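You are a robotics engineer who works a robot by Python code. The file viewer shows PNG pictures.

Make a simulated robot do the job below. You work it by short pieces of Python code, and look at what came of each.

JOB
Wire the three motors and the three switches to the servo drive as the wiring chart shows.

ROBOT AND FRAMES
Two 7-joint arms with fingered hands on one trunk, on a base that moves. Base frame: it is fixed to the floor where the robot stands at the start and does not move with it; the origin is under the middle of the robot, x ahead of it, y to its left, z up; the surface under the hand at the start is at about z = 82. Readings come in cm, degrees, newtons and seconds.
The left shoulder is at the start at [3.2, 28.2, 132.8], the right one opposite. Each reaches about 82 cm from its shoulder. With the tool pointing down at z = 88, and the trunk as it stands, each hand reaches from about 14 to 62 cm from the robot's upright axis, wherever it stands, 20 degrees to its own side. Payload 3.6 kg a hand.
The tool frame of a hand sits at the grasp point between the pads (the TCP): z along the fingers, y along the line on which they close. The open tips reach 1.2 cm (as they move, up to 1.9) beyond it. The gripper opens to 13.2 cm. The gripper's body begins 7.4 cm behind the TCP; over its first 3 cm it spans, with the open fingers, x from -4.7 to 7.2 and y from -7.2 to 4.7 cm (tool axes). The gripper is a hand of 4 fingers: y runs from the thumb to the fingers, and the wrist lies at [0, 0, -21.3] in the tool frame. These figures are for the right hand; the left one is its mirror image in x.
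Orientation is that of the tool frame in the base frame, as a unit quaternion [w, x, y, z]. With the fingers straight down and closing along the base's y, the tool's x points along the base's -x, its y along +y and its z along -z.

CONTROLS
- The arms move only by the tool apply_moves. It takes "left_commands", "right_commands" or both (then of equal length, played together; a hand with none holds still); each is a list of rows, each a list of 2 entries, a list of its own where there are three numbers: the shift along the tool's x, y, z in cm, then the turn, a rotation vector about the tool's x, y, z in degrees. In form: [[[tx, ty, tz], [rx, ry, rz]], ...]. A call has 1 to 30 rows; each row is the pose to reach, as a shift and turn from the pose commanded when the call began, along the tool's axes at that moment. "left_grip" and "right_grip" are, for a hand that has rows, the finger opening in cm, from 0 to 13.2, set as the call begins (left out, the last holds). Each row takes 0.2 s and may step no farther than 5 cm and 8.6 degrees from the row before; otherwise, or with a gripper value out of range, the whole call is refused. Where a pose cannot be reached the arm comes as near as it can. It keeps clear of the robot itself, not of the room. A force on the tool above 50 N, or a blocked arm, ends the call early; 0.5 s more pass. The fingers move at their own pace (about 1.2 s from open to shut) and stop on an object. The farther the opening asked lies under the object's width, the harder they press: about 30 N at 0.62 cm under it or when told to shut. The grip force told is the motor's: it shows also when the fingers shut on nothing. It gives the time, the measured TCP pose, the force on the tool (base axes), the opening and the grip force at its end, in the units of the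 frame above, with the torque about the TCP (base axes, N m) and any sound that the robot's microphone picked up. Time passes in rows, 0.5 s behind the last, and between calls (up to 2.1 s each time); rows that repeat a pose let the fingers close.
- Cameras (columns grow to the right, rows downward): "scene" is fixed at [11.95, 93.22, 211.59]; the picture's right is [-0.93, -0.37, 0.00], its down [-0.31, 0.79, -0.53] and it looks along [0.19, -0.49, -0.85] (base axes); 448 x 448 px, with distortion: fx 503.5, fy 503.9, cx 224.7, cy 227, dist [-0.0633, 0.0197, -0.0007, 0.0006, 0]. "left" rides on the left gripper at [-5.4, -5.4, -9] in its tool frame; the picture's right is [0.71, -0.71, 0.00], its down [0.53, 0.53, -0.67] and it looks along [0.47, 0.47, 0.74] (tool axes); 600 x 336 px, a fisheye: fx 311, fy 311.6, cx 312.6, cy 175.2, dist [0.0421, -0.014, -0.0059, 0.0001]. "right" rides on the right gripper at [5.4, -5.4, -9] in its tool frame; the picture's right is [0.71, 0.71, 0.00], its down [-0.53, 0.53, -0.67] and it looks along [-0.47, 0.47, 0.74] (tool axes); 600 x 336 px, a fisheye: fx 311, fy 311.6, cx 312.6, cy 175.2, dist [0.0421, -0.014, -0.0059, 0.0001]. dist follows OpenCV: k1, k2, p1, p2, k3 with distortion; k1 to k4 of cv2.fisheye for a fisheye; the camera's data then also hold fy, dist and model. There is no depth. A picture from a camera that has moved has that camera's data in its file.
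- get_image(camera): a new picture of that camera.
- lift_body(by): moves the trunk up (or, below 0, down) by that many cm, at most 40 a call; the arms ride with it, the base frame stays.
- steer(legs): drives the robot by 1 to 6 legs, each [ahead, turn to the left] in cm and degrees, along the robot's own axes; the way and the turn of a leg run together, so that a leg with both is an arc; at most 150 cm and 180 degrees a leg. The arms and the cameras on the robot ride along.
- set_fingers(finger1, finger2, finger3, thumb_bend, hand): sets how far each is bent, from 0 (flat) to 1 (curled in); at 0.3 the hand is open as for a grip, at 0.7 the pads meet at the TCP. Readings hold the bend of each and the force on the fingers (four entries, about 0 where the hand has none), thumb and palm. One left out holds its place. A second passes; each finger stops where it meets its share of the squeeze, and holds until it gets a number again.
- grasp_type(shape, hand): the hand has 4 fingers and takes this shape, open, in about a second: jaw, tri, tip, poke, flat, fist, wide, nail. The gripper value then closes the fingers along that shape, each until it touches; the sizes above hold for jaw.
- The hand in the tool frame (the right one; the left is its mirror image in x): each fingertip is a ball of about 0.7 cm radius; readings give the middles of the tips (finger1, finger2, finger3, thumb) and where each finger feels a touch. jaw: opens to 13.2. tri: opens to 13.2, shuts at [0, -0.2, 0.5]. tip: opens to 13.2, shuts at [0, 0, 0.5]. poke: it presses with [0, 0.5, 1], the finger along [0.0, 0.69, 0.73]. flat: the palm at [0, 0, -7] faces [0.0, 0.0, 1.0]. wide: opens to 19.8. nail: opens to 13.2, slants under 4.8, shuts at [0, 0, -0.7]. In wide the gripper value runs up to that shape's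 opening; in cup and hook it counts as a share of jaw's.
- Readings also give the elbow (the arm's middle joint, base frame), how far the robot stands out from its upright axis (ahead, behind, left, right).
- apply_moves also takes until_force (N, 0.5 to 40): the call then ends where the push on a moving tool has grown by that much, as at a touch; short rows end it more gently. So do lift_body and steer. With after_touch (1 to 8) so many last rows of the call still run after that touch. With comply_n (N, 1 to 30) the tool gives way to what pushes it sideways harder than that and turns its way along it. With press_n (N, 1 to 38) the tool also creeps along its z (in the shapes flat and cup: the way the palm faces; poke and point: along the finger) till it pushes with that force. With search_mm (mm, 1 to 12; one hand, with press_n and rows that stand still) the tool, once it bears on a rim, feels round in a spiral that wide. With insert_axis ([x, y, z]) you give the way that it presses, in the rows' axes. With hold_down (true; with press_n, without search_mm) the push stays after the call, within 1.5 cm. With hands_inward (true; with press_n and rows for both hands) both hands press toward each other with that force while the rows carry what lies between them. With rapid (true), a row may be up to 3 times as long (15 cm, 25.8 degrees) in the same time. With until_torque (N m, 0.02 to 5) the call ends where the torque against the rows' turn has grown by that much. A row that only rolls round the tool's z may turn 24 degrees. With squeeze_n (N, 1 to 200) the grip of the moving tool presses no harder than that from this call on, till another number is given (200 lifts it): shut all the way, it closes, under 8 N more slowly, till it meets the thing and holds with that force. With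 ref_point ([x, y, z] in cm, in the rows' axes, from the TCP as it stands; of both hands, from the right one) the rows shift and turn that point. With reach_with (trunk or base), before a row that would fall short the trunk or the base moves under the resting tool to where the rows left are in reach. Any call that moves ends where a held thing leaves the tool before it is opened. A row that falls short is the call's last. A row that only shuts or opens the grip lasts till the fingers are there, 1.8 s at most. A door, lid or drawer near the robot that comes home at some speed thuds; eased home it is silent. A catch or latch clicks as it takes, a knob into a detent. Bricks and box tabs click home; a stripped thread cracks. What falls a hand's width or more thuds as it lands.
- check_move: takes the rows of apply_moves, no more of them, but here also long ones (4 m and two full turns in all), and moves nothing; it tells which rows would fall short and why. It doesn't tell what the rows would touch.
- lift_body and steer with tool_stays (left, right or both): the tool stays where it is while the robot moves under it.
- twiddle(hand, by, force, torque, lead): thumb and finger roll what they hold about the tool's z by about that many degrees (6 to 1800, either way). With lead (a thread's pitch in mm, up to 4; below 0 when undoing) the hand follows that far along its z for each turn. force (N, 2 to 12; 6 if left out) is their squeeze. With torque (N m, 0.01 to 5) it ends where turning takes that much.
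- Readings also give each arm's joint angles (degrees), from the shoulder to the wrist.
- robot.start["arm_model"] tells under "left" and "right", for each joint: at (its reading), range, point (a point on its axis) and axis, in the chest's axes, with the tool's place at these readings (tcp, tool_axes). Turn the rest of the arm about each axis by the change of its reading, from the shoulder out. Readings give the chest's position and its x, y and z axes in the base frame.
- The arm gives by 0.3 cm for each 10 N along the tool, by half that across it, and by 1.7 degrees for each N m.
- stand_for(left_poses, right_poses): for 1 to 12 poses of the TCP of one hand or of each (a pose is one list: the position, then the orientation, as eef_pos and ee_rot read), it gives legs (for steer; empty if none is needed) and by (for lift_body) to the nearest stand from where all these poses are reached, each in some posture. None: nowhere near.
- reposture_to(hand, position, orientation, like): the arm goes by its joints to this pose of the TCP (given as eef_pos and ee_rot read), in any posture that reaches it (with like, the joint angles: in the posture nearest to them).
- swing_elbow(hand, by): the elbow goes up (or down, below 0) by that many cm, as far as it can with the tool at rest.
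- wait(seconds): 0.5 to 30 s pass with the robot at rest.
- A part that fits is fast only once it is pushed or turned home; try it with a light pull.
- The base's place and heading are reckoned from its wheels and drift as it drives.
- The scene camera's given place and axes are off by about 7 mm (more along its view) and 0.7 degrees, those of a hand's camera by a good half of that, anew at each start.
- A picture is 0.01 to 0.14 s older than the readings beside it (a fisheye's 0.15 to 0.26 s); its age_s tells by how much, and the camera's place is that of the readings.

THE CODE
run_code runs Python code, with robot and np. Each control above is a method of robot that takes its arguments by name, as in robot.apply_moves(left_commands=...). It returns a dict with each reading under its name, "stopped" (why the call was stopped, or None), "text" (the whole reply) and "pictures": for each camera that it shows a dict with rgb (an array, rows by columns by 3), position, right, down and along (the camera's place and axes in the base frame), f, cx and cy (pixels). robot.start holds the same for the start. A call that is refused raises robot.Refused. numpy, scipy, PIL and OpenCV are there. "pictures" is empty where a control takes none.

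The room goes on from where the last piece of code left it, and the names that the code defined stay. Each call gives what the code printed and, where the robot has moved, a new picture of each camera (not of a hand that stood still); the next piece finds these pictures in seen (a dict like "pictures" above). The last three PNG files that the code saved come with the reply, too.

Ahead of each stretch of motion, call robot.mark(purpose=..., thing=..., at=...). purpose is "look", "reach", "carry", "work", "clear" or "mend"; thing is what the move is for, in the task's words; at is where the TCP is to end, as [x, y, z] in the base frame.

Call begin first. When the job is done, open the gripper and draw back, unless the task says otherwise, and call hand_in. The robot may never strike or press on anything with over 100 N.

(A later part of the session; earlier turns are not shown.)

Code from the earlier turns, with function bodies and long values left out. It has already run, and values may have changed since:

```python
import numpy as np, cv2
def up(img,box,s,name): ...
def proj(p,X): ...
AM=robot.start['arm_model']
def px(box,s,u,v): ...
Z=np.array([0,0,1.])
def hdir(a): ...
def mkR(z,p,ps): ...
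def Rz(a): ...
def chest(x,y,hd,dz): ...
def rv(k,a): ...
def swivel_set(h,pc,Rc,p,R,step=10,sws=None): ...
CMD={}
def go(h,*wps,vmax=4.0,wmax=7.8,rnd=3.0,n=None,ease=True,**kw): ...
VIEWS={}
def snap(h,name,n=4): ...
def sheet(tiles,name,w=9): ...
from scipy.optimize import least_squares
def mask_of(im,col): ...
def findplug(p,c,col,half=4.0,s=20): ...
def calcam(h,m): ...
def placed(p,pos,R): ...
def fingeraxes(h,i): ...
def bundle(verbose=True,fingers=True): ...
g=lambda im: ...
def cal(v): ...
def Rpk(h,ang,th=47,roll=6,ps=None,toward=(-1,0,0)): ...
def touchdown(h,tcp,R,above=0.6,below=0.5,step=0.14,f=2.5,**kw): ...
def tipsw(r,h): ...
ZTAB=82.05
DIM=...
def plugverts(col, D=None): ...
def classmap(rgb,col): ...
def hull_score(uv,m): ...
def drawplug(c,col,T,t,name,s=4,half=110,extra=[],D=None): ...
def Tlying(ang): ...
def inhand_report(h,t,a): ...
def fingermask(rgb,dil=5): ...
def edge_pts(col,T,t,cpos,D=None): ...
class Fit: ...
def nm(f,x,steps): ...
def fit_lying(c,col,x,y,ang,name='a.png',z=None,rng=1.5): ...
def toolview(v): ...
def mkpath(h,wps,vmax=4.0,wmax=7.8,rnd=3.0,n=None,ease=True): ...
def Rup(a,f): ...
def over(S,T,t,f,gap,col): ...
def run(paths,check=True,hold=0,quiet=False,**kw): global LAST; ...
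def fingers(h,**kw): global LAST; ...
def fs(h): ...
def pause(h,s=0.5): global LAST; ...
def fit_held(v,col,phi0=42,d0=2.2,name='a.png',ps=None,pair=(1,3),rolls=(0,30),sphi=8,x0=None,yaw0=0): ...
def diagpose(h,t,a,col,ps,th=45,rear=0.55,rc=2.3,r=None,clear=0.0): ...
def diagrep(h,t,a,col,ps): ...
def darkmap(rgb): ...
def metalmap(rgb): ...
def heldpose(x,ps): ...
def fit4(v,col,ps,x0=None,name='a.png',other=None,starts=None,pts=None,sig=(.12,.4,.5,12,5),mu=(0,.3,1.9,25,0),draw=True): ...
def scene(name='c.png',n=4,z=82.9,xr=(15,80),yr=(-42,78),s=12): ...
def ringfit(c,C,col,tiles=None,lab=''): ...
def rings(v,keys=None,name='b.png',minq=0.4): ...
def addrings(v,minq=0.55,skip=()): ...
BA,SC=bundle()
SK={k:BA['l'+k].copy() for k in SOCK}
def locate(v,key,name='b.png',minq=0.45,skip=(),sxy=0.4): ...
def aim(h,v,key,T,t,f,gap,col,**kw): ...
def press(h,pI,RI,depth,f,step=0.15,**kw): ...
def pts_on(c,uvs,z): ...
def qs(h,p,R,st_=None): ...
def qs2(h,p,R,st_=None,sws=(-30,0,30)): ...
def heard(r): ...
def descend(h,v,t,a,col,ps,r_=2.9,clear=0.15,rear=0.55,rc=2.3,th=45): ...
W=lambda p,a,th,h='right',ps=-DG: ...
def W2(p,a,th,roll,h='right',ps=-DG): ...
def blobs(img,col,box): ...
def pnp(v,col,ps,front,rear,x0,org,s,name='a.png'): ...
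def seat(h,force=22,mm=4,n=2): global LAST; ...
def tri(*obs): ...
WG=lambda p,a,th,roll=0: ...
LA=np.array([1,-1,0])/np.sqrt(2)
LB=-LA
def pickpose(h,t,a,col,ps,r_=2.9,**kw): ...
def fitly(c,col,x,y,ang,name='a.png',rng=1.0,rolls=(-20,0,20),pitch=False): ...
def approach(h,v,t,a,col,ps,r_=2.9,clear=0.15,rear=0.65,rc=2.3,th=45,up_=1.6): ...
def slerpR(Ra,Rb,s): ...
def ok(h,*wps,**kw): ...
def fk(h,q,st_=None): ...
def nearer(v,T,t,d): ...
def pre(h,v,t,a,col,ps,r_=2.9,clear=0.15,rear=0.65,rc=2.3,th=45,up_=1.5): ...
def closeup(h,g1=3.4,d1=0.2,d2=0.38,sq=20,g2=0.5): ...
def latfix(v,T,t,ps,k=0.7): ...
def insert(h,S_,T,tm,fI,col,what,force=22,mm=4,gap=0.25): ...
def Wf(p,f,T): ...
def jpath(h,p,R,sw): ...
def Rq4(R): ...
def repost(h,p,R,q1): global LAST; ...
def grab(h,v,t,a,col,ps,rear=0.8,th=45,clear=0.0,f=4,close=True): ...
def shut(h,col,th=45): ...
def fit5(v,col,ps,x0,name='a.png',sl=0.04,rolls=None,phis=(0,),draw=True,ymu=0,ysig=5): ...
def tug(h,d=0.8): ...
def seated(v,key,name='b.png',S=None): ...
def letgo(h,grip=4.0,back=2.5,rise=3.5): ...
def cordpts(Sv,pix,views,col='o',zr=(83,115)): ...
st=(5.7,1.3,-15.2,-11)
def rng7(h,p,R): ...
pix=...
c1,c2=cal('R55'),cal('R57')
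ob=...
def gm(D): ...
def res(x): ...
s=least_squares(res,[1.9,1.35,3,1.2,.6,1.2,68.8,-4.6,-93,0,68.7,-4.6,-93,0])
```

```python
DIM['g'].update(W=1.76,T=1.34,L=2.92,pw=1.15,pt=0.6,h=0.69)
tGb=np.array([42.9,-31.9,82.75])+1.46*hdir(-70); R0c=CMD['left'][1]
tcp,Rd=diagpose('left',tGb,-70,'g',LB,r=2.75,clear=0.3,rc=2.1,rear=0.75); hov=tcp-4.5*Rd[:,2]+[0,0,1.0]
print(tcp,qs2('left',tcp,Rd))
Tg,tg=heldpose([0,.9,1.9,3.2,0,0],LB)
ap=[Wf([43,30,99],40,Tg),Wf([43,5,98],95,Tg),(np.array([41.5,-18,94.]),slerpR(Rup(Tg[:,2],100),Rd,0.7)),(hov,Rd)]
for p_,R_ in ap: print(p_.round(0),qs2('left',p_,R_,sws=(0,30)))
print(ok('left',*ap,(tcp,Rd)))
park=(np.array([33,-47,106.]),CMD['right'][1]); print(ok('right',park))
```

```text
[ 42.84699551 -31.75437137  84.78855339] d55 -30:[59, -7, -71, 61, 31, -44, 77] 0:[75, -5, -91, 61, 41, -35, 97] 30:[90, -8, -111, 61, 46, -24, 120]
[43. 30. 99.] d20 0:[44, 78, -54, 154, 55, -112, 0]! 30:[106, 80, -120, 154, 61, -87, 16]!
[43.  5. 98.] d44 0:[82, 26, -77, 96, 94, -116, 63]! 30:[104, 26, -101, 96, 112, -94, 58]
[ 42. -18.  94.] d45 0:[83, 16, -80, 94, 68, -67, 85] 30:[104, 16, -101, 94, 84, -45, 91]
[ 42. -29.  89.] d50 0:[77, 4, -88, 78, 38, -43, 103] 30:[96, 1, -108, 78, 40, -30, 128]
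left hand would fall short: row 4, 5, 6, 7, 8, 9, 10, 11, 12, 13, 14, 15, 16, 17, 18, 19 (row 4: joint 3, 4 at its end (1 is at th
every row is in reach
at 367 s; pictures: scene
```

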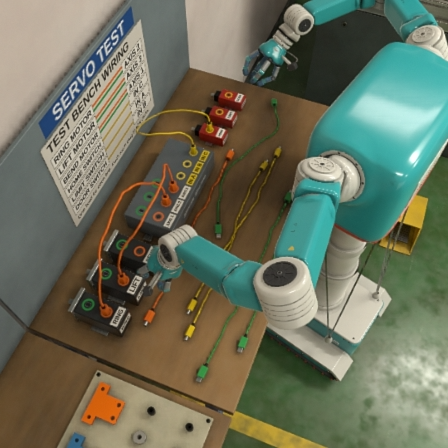

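```python
def V(p,f,ps,td=0,tilt=0):
    R=mkR(-Z,-hdir(f),np.array(ps,float))
    return np.array(p,float),(rv(np.cross(-Z,hdir(td)),tilt)@R if tilt else R)
print(np.round(V([0,0,0],-5,LB,-5,21)[1]-R0c,2).max())
for k,ap in enumerate([[V([44,34,96],30,LB),V([44,10,96],80,LB),V([42,-16,94],108,LB,-70,30),(hov,Rd)],
   [V([44,34,94],30,LB,180,8),V([43,10,94],80,LB,180,8),V([42,-16,94],108,LB,-70,30),(hov,Rd)],
   [V([44,32,93],20,LB,-90,15),V([44,5,93],70,LB,-110,20),V([42,-18,93],108,LB,-70,35),(hov,Rd)]]):
    print(k,ok('left',*ap,(tcp,Rd)))
    for p_,R_ in ap: print('  ',p_.round(0),qs2('left',p_,R_,sws=(0,30)))
```

```text
0.01
0 every row is in reach
   [44. 34. 96.] d29 0:[-1, 86, -6, 134, 82, -87, -46] 30:[-50, 115, 30, 134, 92, -59, -45]
   [44. 10. 96.] d33 0:[71, 55, -71, 124, 84, -87, 43] 30:[104, 55, -107, 124, 96, -60, 43]
   [ 42. -16.  94.] d41 0:[80, 23, -81, 104, 58, -62, 92] 30:[102, 22, -103, 104, 65, -40, 107]
   [ 42. -29.  89.] d50 0:[77, 4, -88, 78, 38, -43, 103] 30:[96, 1, -108, 78, 40, -30, 128]
1 every row is in reach
   [44. 34. 94.] d32 0:[9, 84, -18, 127, 86, -90, -49] 30:[101, 96, -123, 127, 98, -63, -50]
   [43. 10. 94.] d35 0:[69, 54, -72, 119, 89, -85, 38] 30:[100, 54, -108, 119, 104, -58, 35]
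   [ 42. -16.  94.] d41 0:[80, 23, -81, 104, 58, -62, 92] 30:[102, 22, -103, 104, 65, -40, 107]
   [ 42. -29.  89.] d50 0:[77, 4, -88, 78, 38, -43, 103] 30:[96, 1, -108, 78, 40, -30, 128]
2 every row is in reach
   [44. 32. 93.] d31 0:[-15, 82, 1, 130, 86, -73, -66] 30:[96, 104, -123, 130, 98, -45, -67]
   [44.  5. 93.] d35 0:[65, 56, -72, 119, 85, -65, 24] 30:[97, 56, -109, 119, 99, -38, 23]
   [ 42. -18.  93.] d42 0:[78, 21, -83, 103, 50, -57, 96] 30:[101, 20, -105, 103, 55, -38, 115]
   [ 42. -29.  89.] d50 0:[77, 4, -88, 78, 38, -43, 103] 30:[96, 1, -108, 78, 40, -30, 128]
at 367 s; pictures: scene
```

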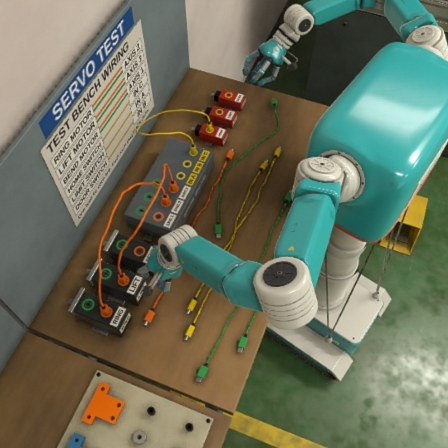

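```python
ap=[V([43.5,34,96],30,LB),V([43.5,10,96],80,LB),V([42,-16,94],108,LB,-70,30),(hov,Rd)]
robot.mark(purpose='reach',thing='green lead for LIFT - AXIS 3',at=tcp.round(1).tolist())
r=run({'left':mkpath('left',ap,4.0,7.8,3.0,None,True),'right':mkpath('right',[park],3.5,7,3.0,None,True)},left_grip=4.1,hold=1); fs('left')
snap('left','L84'); t,a=fitly(cal('L84'),'g',42.9,-31.9,-70,'a.png',rolls=(0,),pitch=True)
```

```text
left at [ 41.8  -28.77  88.96] err [ 0.04 -0.01 -0.01] ang 0.17 F [-0.1, -0.2, 0.3] elbow [42.43, 12.22, 112.38] q [74.6, 3.8, -88.8, 79.7, 33.9, -43.7, 104.5]
right at [ 33.06 -47.12 105.8 ] err [ 0.06 -0.12 -0.2 ] ang 0.23 F [-0.3, 0.4, -0.2] elbow [-3.47, -56.86, 130.53] q [38.3, 106.5, -53.2, 110.5, 147.2, -49.0, -33.3]
t 372.9 bend [0.58, 0.58, 0.57, 0.58] ff [0.0, 0.1, 0.0, 0.0, 0.0, 0.0] tips [[-2.71, 0.02, 0.53], [-0.02, 2.67, 0.5], [2.78, 0.01, 0.5], [-0.05, -2.71, 0.63]] touch None F [-0.1, -0.2, 0.3]
plug centre [ 42.75 -32.04] z 82.71 ang -51.5 roll 9 pitch -34 score 157
at 373 s; pictures: scene, right, left, a.png
```

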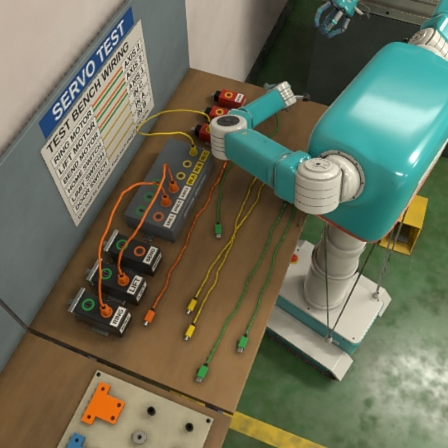

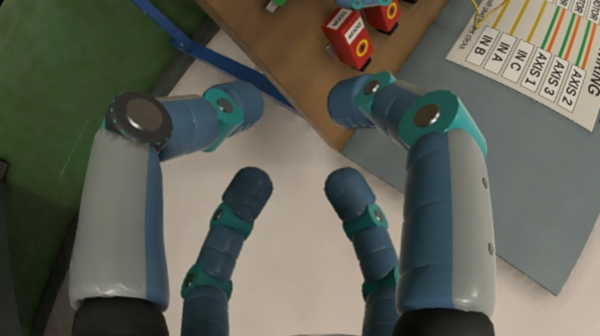

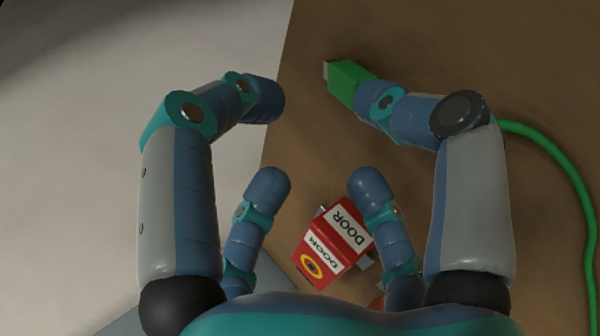

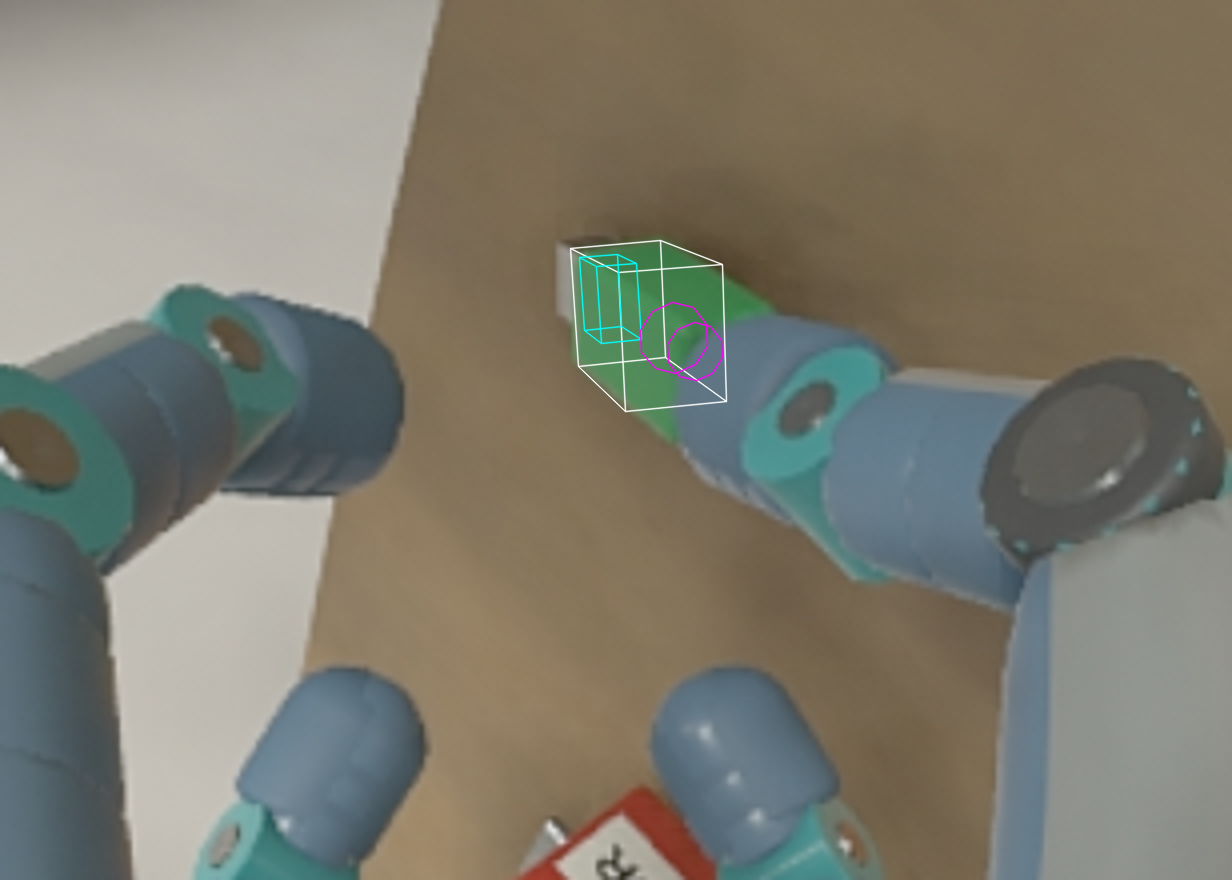

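```python
def fitly(c,col,x,y,ang,name='a.png',rng=1.0,rolls=(0,),pitch=0,sa=4,sr=12,sp=3):
    F=Fit(c,col); L=DIM[col]['L']; V0=plugverts(col)[0]
    def pose(v):
        T=Tlying(v[2]*10); T=rv(T[:,0],-v[4]*10)@T
        T=T@Rz(v[3]*20); t=np.array([v[0],v[1],0.])+T[:,2]*L/2; t[2]+=ZTAB-(V0@T.T+t)[:,2].min(); return T,t
    def f0(v): T,t=pose(v); return -hull_score(proj(c,F.V@T.T+t),F.m)
    s0=min(([x+a,y+b,ang/10,0,pitch/10] for a in np.arange(-rng,rng+.1,.25) for b in np.arange(-rng,rng+.1,.25)),key=f0); cands=[]
    for ro in rolls:
        pri=lambda v:((v[2]*10-ang)/sa)**2+((v[3]*20-ro)/sr)**2+((v[4]*10-pitch)/sp)**2
        s_=list(s0); s_[3]=ro/20; s_,_=nm(lambda v:f0(v)/10+3*pri(v),s_,[.2,.2,.3,.3,.2])
        for sg in (2.0,0.8): s_,fv=nm(lambda v:-F.score(*pose(v),sg)+f0(v)/15+2*pri(v),s_,[.1,.1,.2,.2,.2])
        cands.append((fv,s_))
    fv,s_=min(cands,key=lambda x:x[0]); T,t=pose(s_); drawplug(c,col,T,t,name); global LY; LY=(T,t)
    print('plug centre',np.round(s_[:2],2),'z %.2f ang %.1f roll %.0f pitch %.0f score %.0f'%(t[2],s_[2]*10,s_[3]*20,s_[4]*10,-fv)); return t,s_[2]*10
t,a=fitly(cal('L84'),'g',42.9,-31.9,-70,'a.png',pitch=-17)
```

```text
plug centre [ 42.97 -31.83] z 82.71 ang -67.4 roll 2 pitch -19 score 239
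at 373 s; pictures: a.png
```

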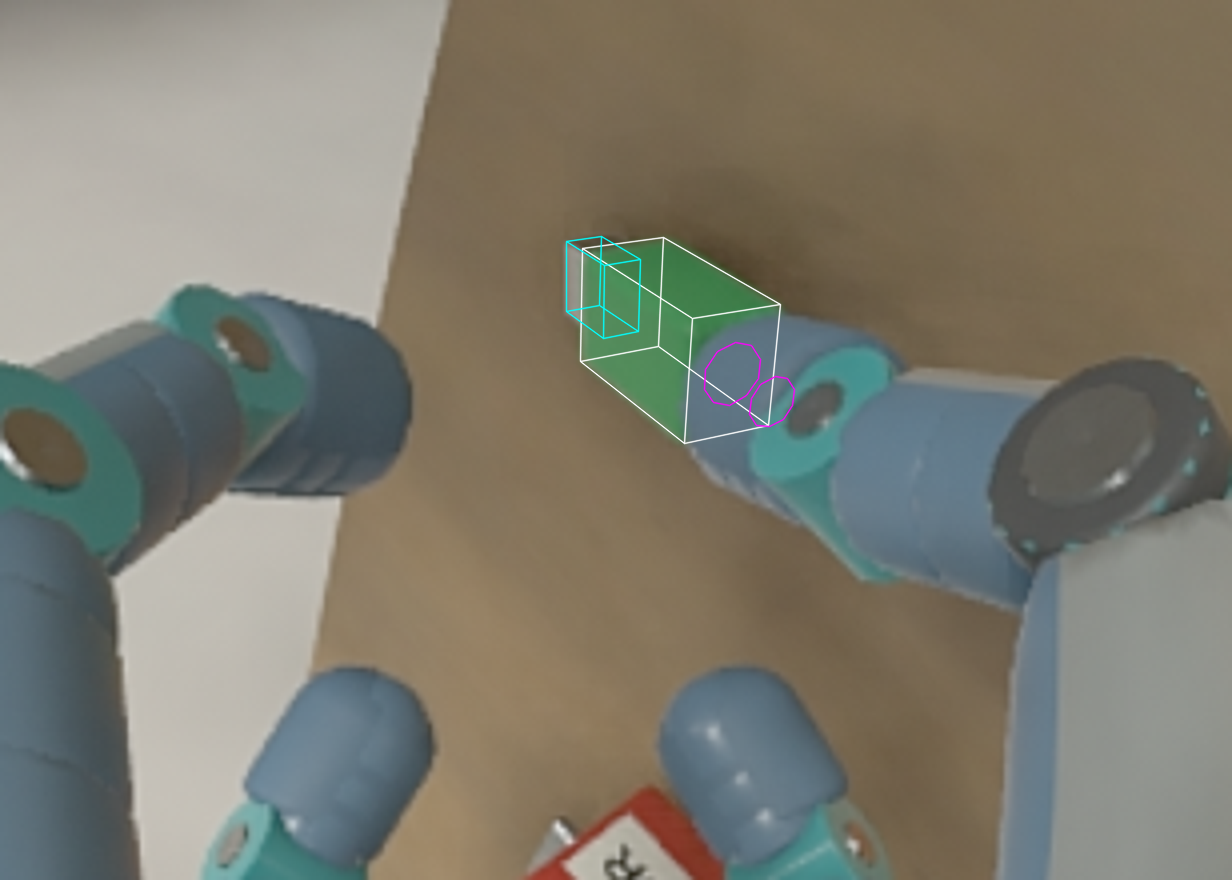

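```python
grab('left','L84',t,-68,'g',LB,close=False,rear=0.9,clear=0.6)
t2,a2=fitly(cal('L84d'),'g',42.97,-31.83,-68,'a.png',rng=0.5,pitch=-19); diagrep('left',t2,a2,'g',LB)
```

```text
rear tips from rear end 0.89, plug left of middle by -0.08, heading off 0.4
tips z [86.05 86.02 83.3  83.29] F [0.2, 0.9, 0.9] ff [0.0, 0.0, 0.0, 0.1, 0.1, 0.0] None
plug centre [ 43.17 -31.79] z 82.72 ang -71.5 roll 3 pitch -18 score 372
rear tips from rear end 0.85, plug left of middle by 0.11, heading off -3.1
at 375 s; pictures: scene, left, a.png
```

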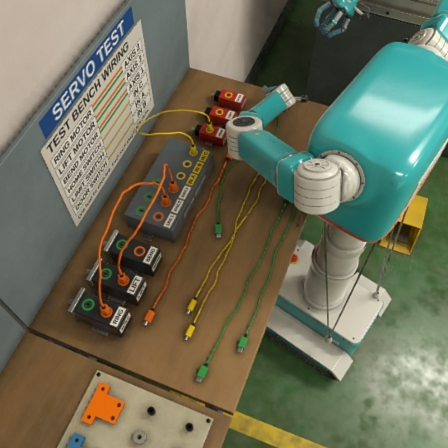

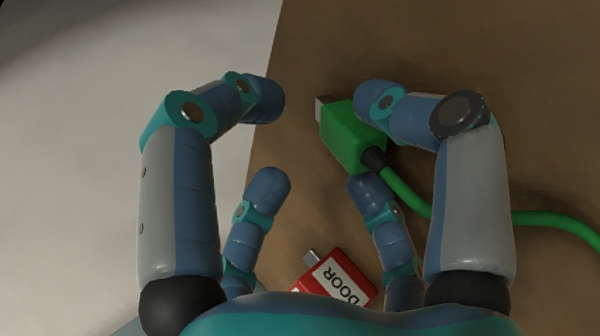

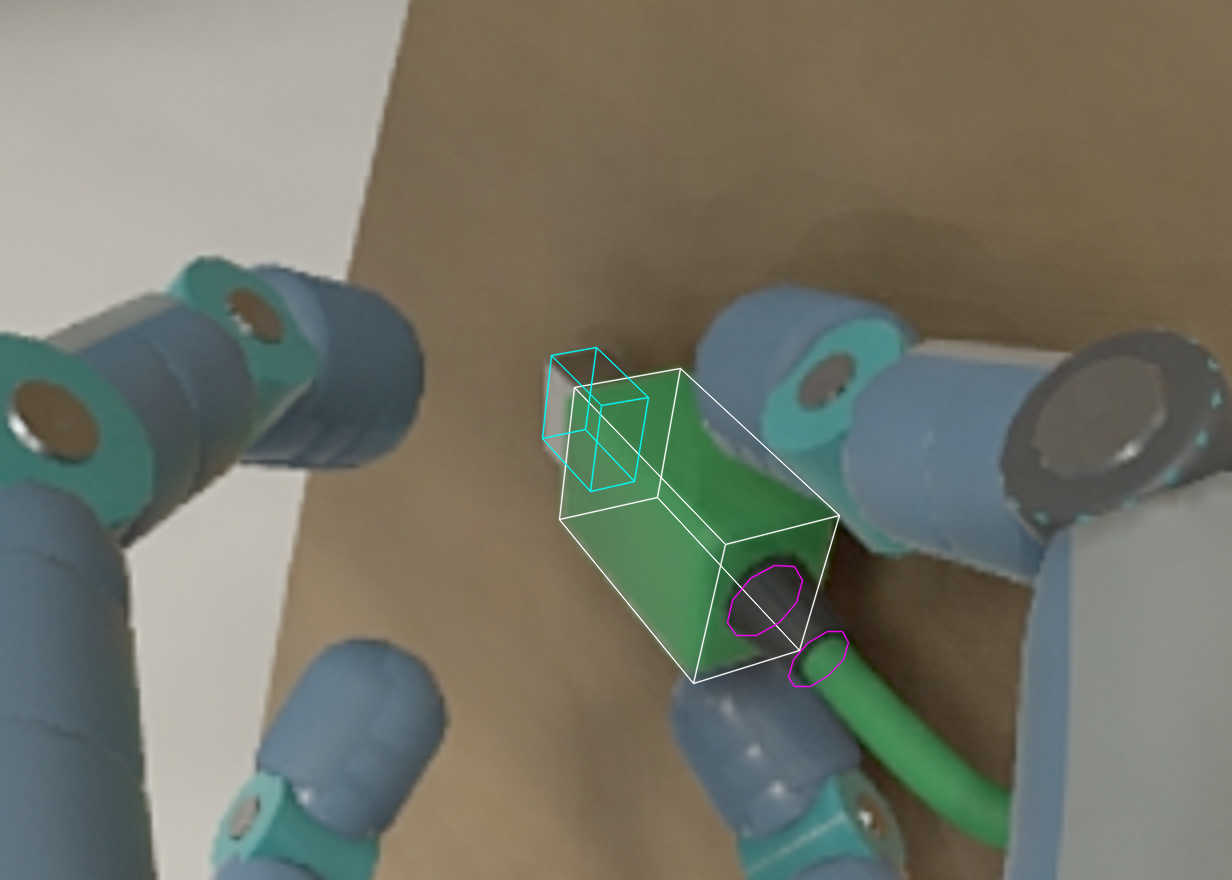

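```python
r=closeup('left',g1=3.1,d1=0.12,d2=0.25)
p,R=CMD['left']
robot.mark(purpose='carry',thing='green lead for LIFT - AXIS 3: plug to AXIS 3',at=[63.3,18.5,93])
r=go('left',(p+[0,1,4],R),vmax=1.6,hold=1); fs('left')
snap('left','L85'); T,tt,xh=fit5('L85','g',LB,[0,0.9,1.7,2.6,0,0],phis=(-8,0,8))
```

```text
t 375.7 bend [0.64, 0.64, 0.62, 0.61] ff [0.0, 0.0, 0.8, 0.0, 1.0, 0.1] tips [[-1.75, 0.01, 0.31], [-0.01, 1.78, 0.36], [2.08, 0.02, 0.53], [0.01, -2.05, 0.51]] touch [None, None, [1.71, -0.33, 0.39], [0.37, -1.69, 0.4]] F [-0.8, -0.6, 0.4]
t 377.1 bend [0.74, 0.73, 0.64, 0.62] ff [0.0, 0.0, 23.9, 0.0, 24.5, 0.0] tips [[-0.52, 0.0, -0.14], [0.1, 0.55, -0.08], [1.68, -0.1, 0.49], [0.01, -1.76, 0.43]] touch [None, None, [1.63, -0.28, 0.69], [0.21, -1.63, 0.52]] F [-0.1, 0.3, -0.1]
left at [ 43.16 -30.75  88.92] err [0.24 0.03 0.06] ang 0.09 F [0.2, 0.3, 0.2] elbow [41.24, 10.89, 112.31] q [75.1, 0.0, -87.7, 72.3, 36.2, -42.6, 102.4]
t 378.7 bend [0.74, 0.73, 0.64, 0.62] ff [0.0, 0.1, 24.7, 0.0, 24.8, 0.0] tips [[-0.52, 0.0, -0.14], [0.1, 0.55, -0.08], [1.68, -0.1, 0.49], [0.01, -1.76, 0.43]] touch [None, None, [1.47, -0.3, 0.62], [0.25, -1.61, 0.53]] F [0.2, 0.3, 0.2]
held: phi 24.6 yaw 0.2 roll 3 score 144 pinch lat -0.01 norm -0.31 behind front 2.09 tip [-0.32  0.24  3.32]
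at 379 s; pictures: scene, left, a.png
```

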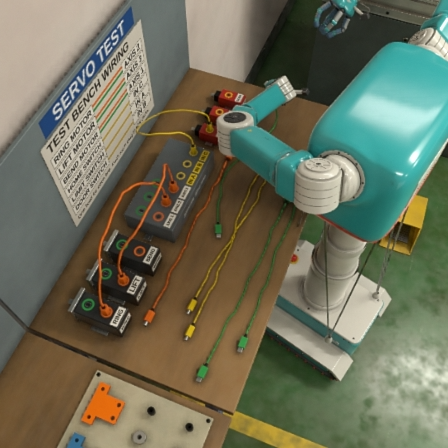

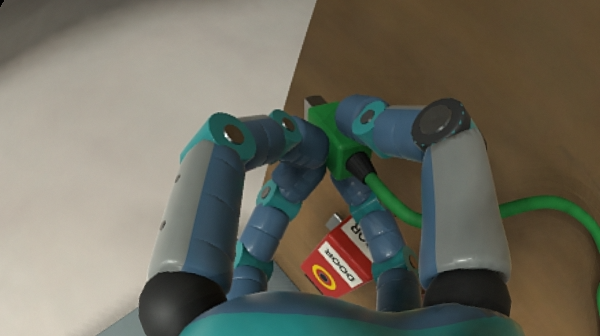

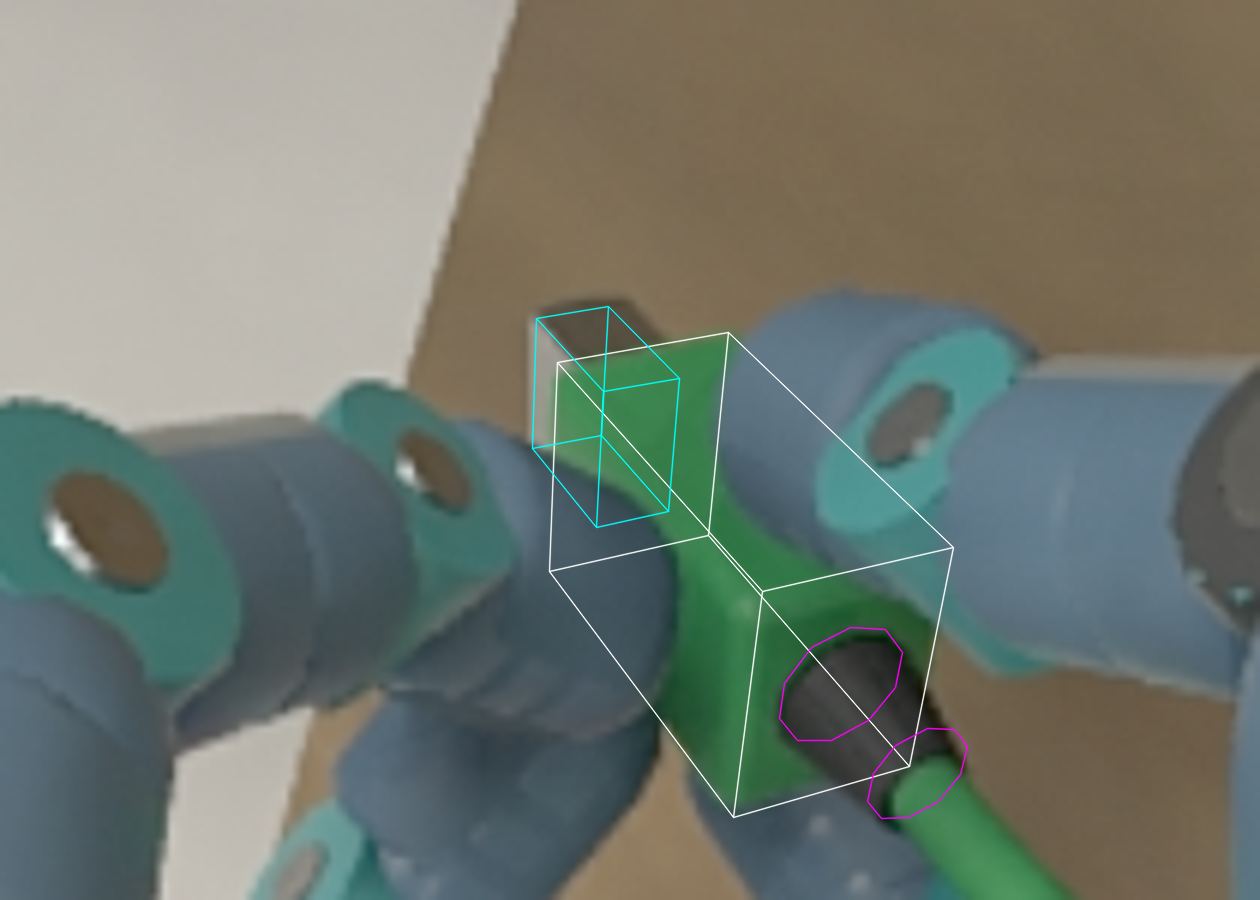

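```python
DIM['g']['pt']=0.72
_over=over
def over(S,T,t,f,gap,col):
    R=Rup(T[:,2],f)
    if col=='g':
        w=R@T[:,0]; e=np.degrees(np.arctan(w[1]/w[0])); R=Rz(0.3-e)@R
    tip=t+T[:,2]*DIM[col]['pin']; return np.array(S)+[0,0,gap]-R@tip,R
p,R=CMD['left']; fI=90
pE,RE=over(SK['g3']+[0.1,0.3,0],T,tt,fI,2.0,'g')
car=[(np.array([45,-20,102.]),slerpR(R,RE,0.4)),(np.array([48,3,105.]),slerpR(R,RE,0.9)),(np.array([56,11,103.]),RE),(np.array([63,15,99.5]),RE),(pE,RE)]
print(ok('left',*car,(pE-[0,0,3.5],RE)))
r=go('left',*car,vmax=3.2,wmax=6,hold=1); fs('left'); heard(r)
snap('left','L86'); T,tt,xh=fit5('L86','g',LB,xh,phis=(-6,0,6))
p,R,S_=aim('left','L86','g3',T,tt,fI,0.4,'g',skip=('oR','o2','o3','C','HOME','oL'))
```

```text
every row is in reach
left at [63.41 17.04 94.2 ] err [-0.03  0.12  0.09] ang 0.43 F [0.5, 0.4, 0.3] elbow [47.99, 30.63, 123.71] q [85.0, 43.5, -95.6, 74.8, 88.4, -90.4, 21.6]
t 384.1 bend [0.74, 0.73, 0.64, 0.62] ff [0.0, 0.0, 24.8, 0.0, 24.6, 0.0] tips [[-0.4, 0.02, -0.04], [0.1, 0.55, -0.08], [1.7, 0.01, 0.33], [0.03, -1.79, 0.41]] touch [None, None, [1.57, -0.19, 0.55], [0.18, -1.46, 0.32]] F [0.5, 0.4, 0.3]
held: phi 21.4 yaw -1.1 roll -2 score 125 pinch lat -0.00 norm -0.30 behind front 2.17 tip [-0.15  0.23  3.4 ]
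B off [0.18 0.21 0.  ] r 1.316 0.913 q 0.78
g3 off [0.11 0.26 0.  ] r 1.613 1.115 q 0.77
g2 off [0.08 0.23 0.  ] r 1.609 1.110 q 0.79
g1 off [0.04 0.2  0.  ] r 1.611 1.105 q 0.51
oB off [-0.04  0.05  0.  ] r 1.538 0.990 q 0.64
gB off [-0.03  0.12  0.  ] r 1.631 1.073 q 0.53
shift [ 0.15  0.27 -0.07] cost 3.1
tip - socket [0.05 0.31 2.14] tilt 3.6 [1.5 3.2]
at 384 s; pictures: scene, left, a.png, b.png
```

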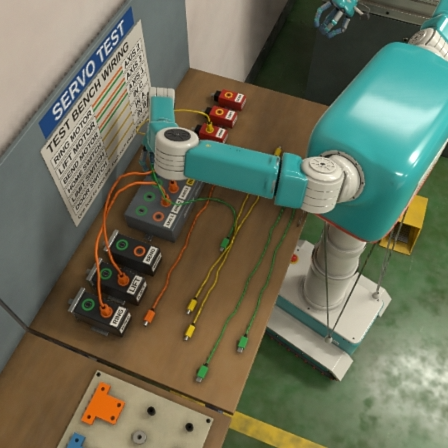

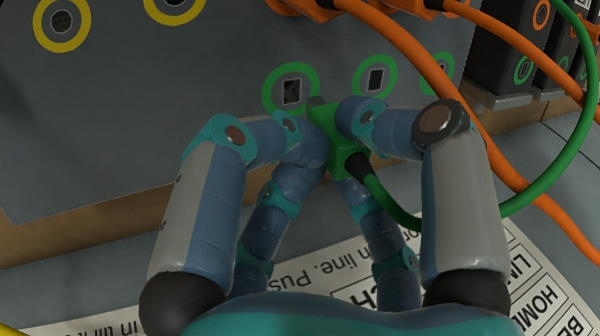

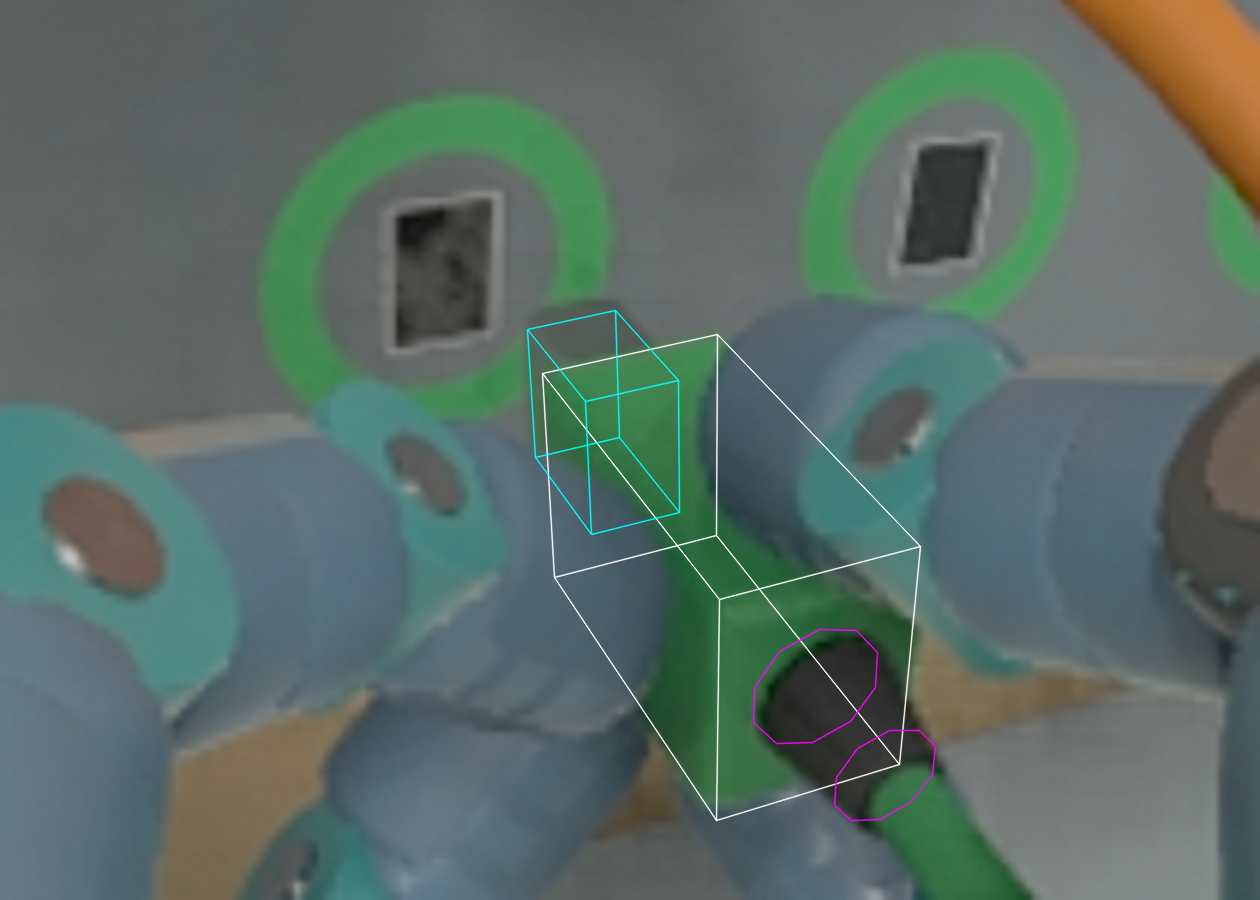

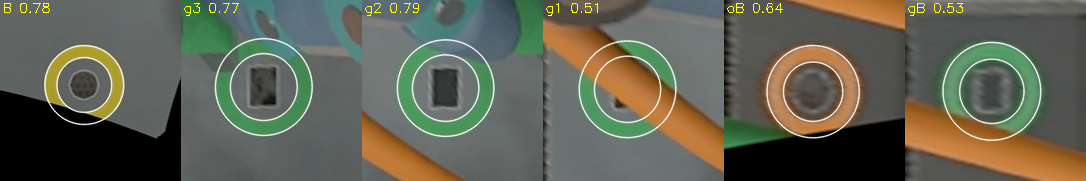

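```python
im=VIEWS['L86']['rgbf']; up(np.clip((im/255.)**0.5*290,0,255),(290,85,390,195),10,'a.png')
up(np.clip((VIEWS['L85']['rgbf']/255.)**0.5*290,0,255),(290,85,390,195),10,'b.png')
```

```text
at 384 s; pictures: a.png, b.png
```

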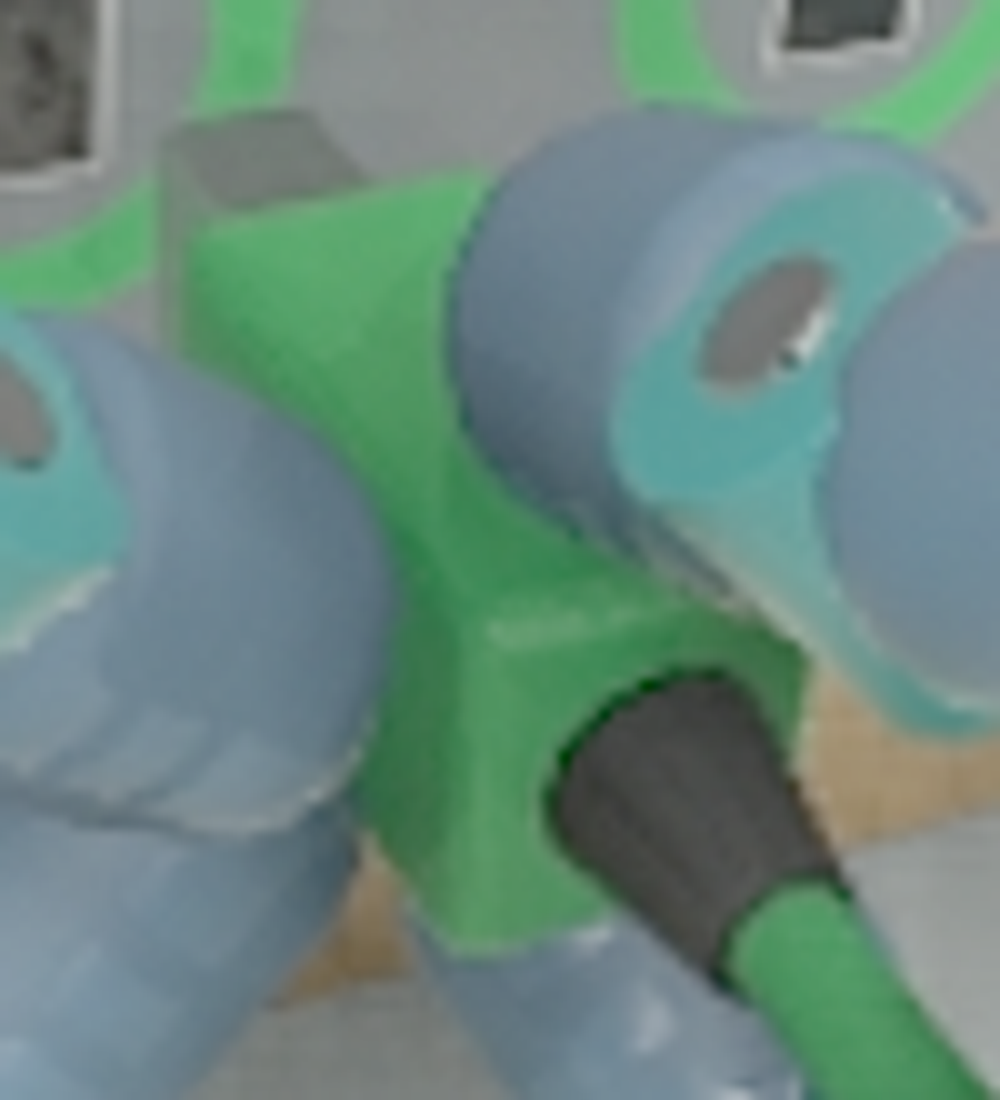

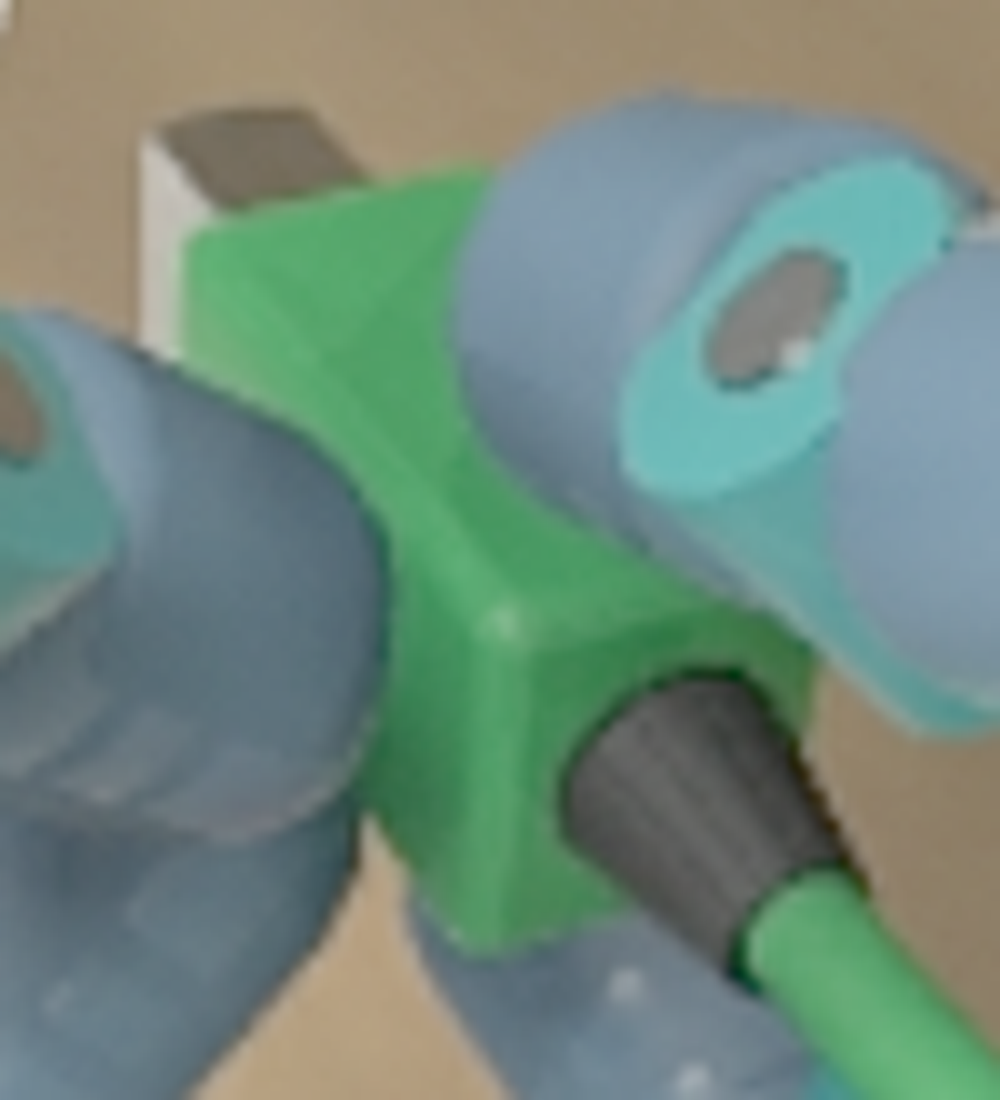

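```python
def pnpg(v,ps,P,x0,org,s,name='a.png'):
    c=toolview(v); D=DIM['g']; ps=np.array(ps,float); lat=np.cross(Z,ps); n=np.sign(c['position']@lat); W_,T_,L_=1.8,1.38,2.95
    M={'ptn':[n*D['pw']/2,-D['pt']/2,1.2],'pbn':[n*D['pw']/2,D['pt']/2,1.2],'ptf':[-n*D['pw']/2,-D['pt']/2,1.2],'ftn':[n*W_/2,-T_/2,0],'fbn':[n*W_/2,T_/2,0],'ftf':[-n*W_/2,-T_/2,0],'rtn':[n*W_/2,-T_/2,-L_],'rtf':[-n*W_/2,-T_/2,-L_],'rbn':[n*W_/2,T_/2,-L_],'rbf':[-n*W_/2,T_/2,-L_],'boot':[0,0,-L_-0.95]}
    tp=VIEWS[v]['tips']; m=tp[np.argsort(tp@ps)[:2]].mean(0)
    def f(x):
        T,t=heldpose(x,ps); a=T[:,2]; q=t+a*((m-t)@a)
        return np.r_[np.concatenate([(proj(c,T@np.array(M[k])+t)-px(org,s,*P[k]))/(1.5 if k=='boot' else 1) for k in P]),((q-m)@lat)/0.06,x[4]*10/4,x[5]*20/4]
    so=least_squares(f,x0); x=so.x; T,t=heldpose(x,ps); drawplug(c,'g',T,t,name,s=6,half=75)
    print('res',so.fun.round(1),'phi %.1f yaw %.1f roll %.1f'%(x[3]*10,x[4]*10,x[5]*20),'tip',(t+1.2*T[:,2]).round(2)); return T,t,x
T2,t2,x2=pnpg('L86',LB,{'ptn':(160,135),'pbn':(312,103),'ftn':(183,233),'rtn':(480,625),'rtf':(458,968),'boot':(785,935)},xh,(290,85),10)
```

```text
res [ 0.1  0.2 -0.5  0.3  0.  -1.7  0.1 -0.4  1.1  1.7 -1.5 -0.5 -0.5  0.3
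 -0.5] phi 21.4 yaw 1.0 roll -1.8 tip [-0.22  0.15  3.45]
at 384 s; pictures: a.png
```

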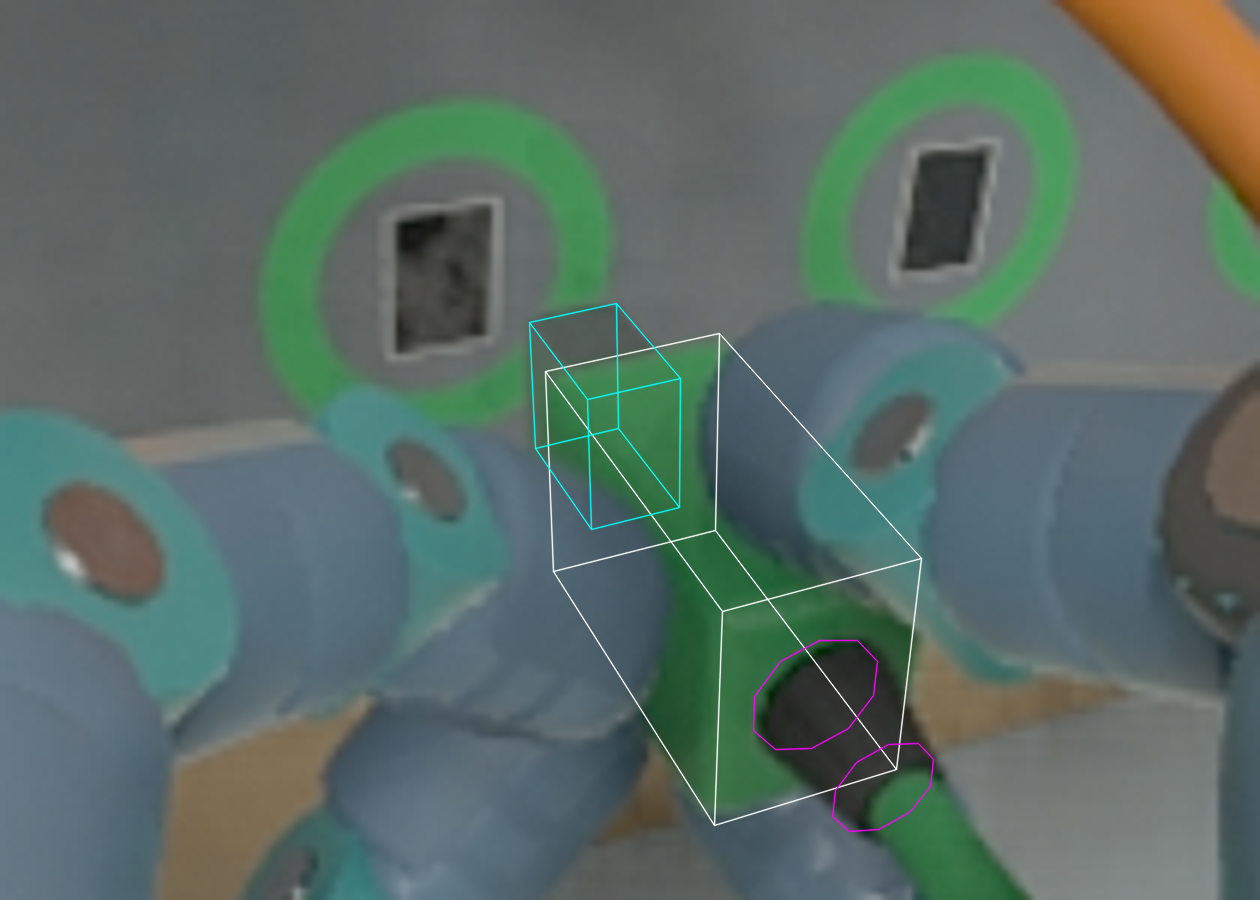

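```python
xa=(x2+xh)/2; xa[5]=-0.5/20; T,tt=heldpose(xa,LB)
r=insert('left',S_,T,tt,fI,'g','green plug into AXIS 3'); print(r['left_joint angles'])
snap('left','L87',2); up(g(VIEWS['L87']['rgb']),(230,50,410,200),7,'a.png')
```

```text
[63.32 16.72 90.87] moved [-0.06 -0.1  -1.42] stopped stopped in row 2 (left hand): it sank and bears again, or is held from two sides; the commanded pose is now the measured one
t 389.0 bend [0.73, 0.73, 0.64, 0.62] ff [0.0, 0.1, 23.8, 0.0, 26.5, 0.0] tips [[-0.45, -0.01, -0.12], [0.1, 0.55, -0.08], [1.7, 0.01, 0.33], [0.03, -1.79, 0.41]] touch [None, None, [1.52, -0.28, 0.61], [0.19, -1.63, 0.51]] F [-3.4, 0.4, 5.7]
HEARD heard: snap
[82.2, 39.8, -96.5, 71.7, 85.1, -89.2, 19.5]
at 389 s; pictures: scene, left, a.png
```

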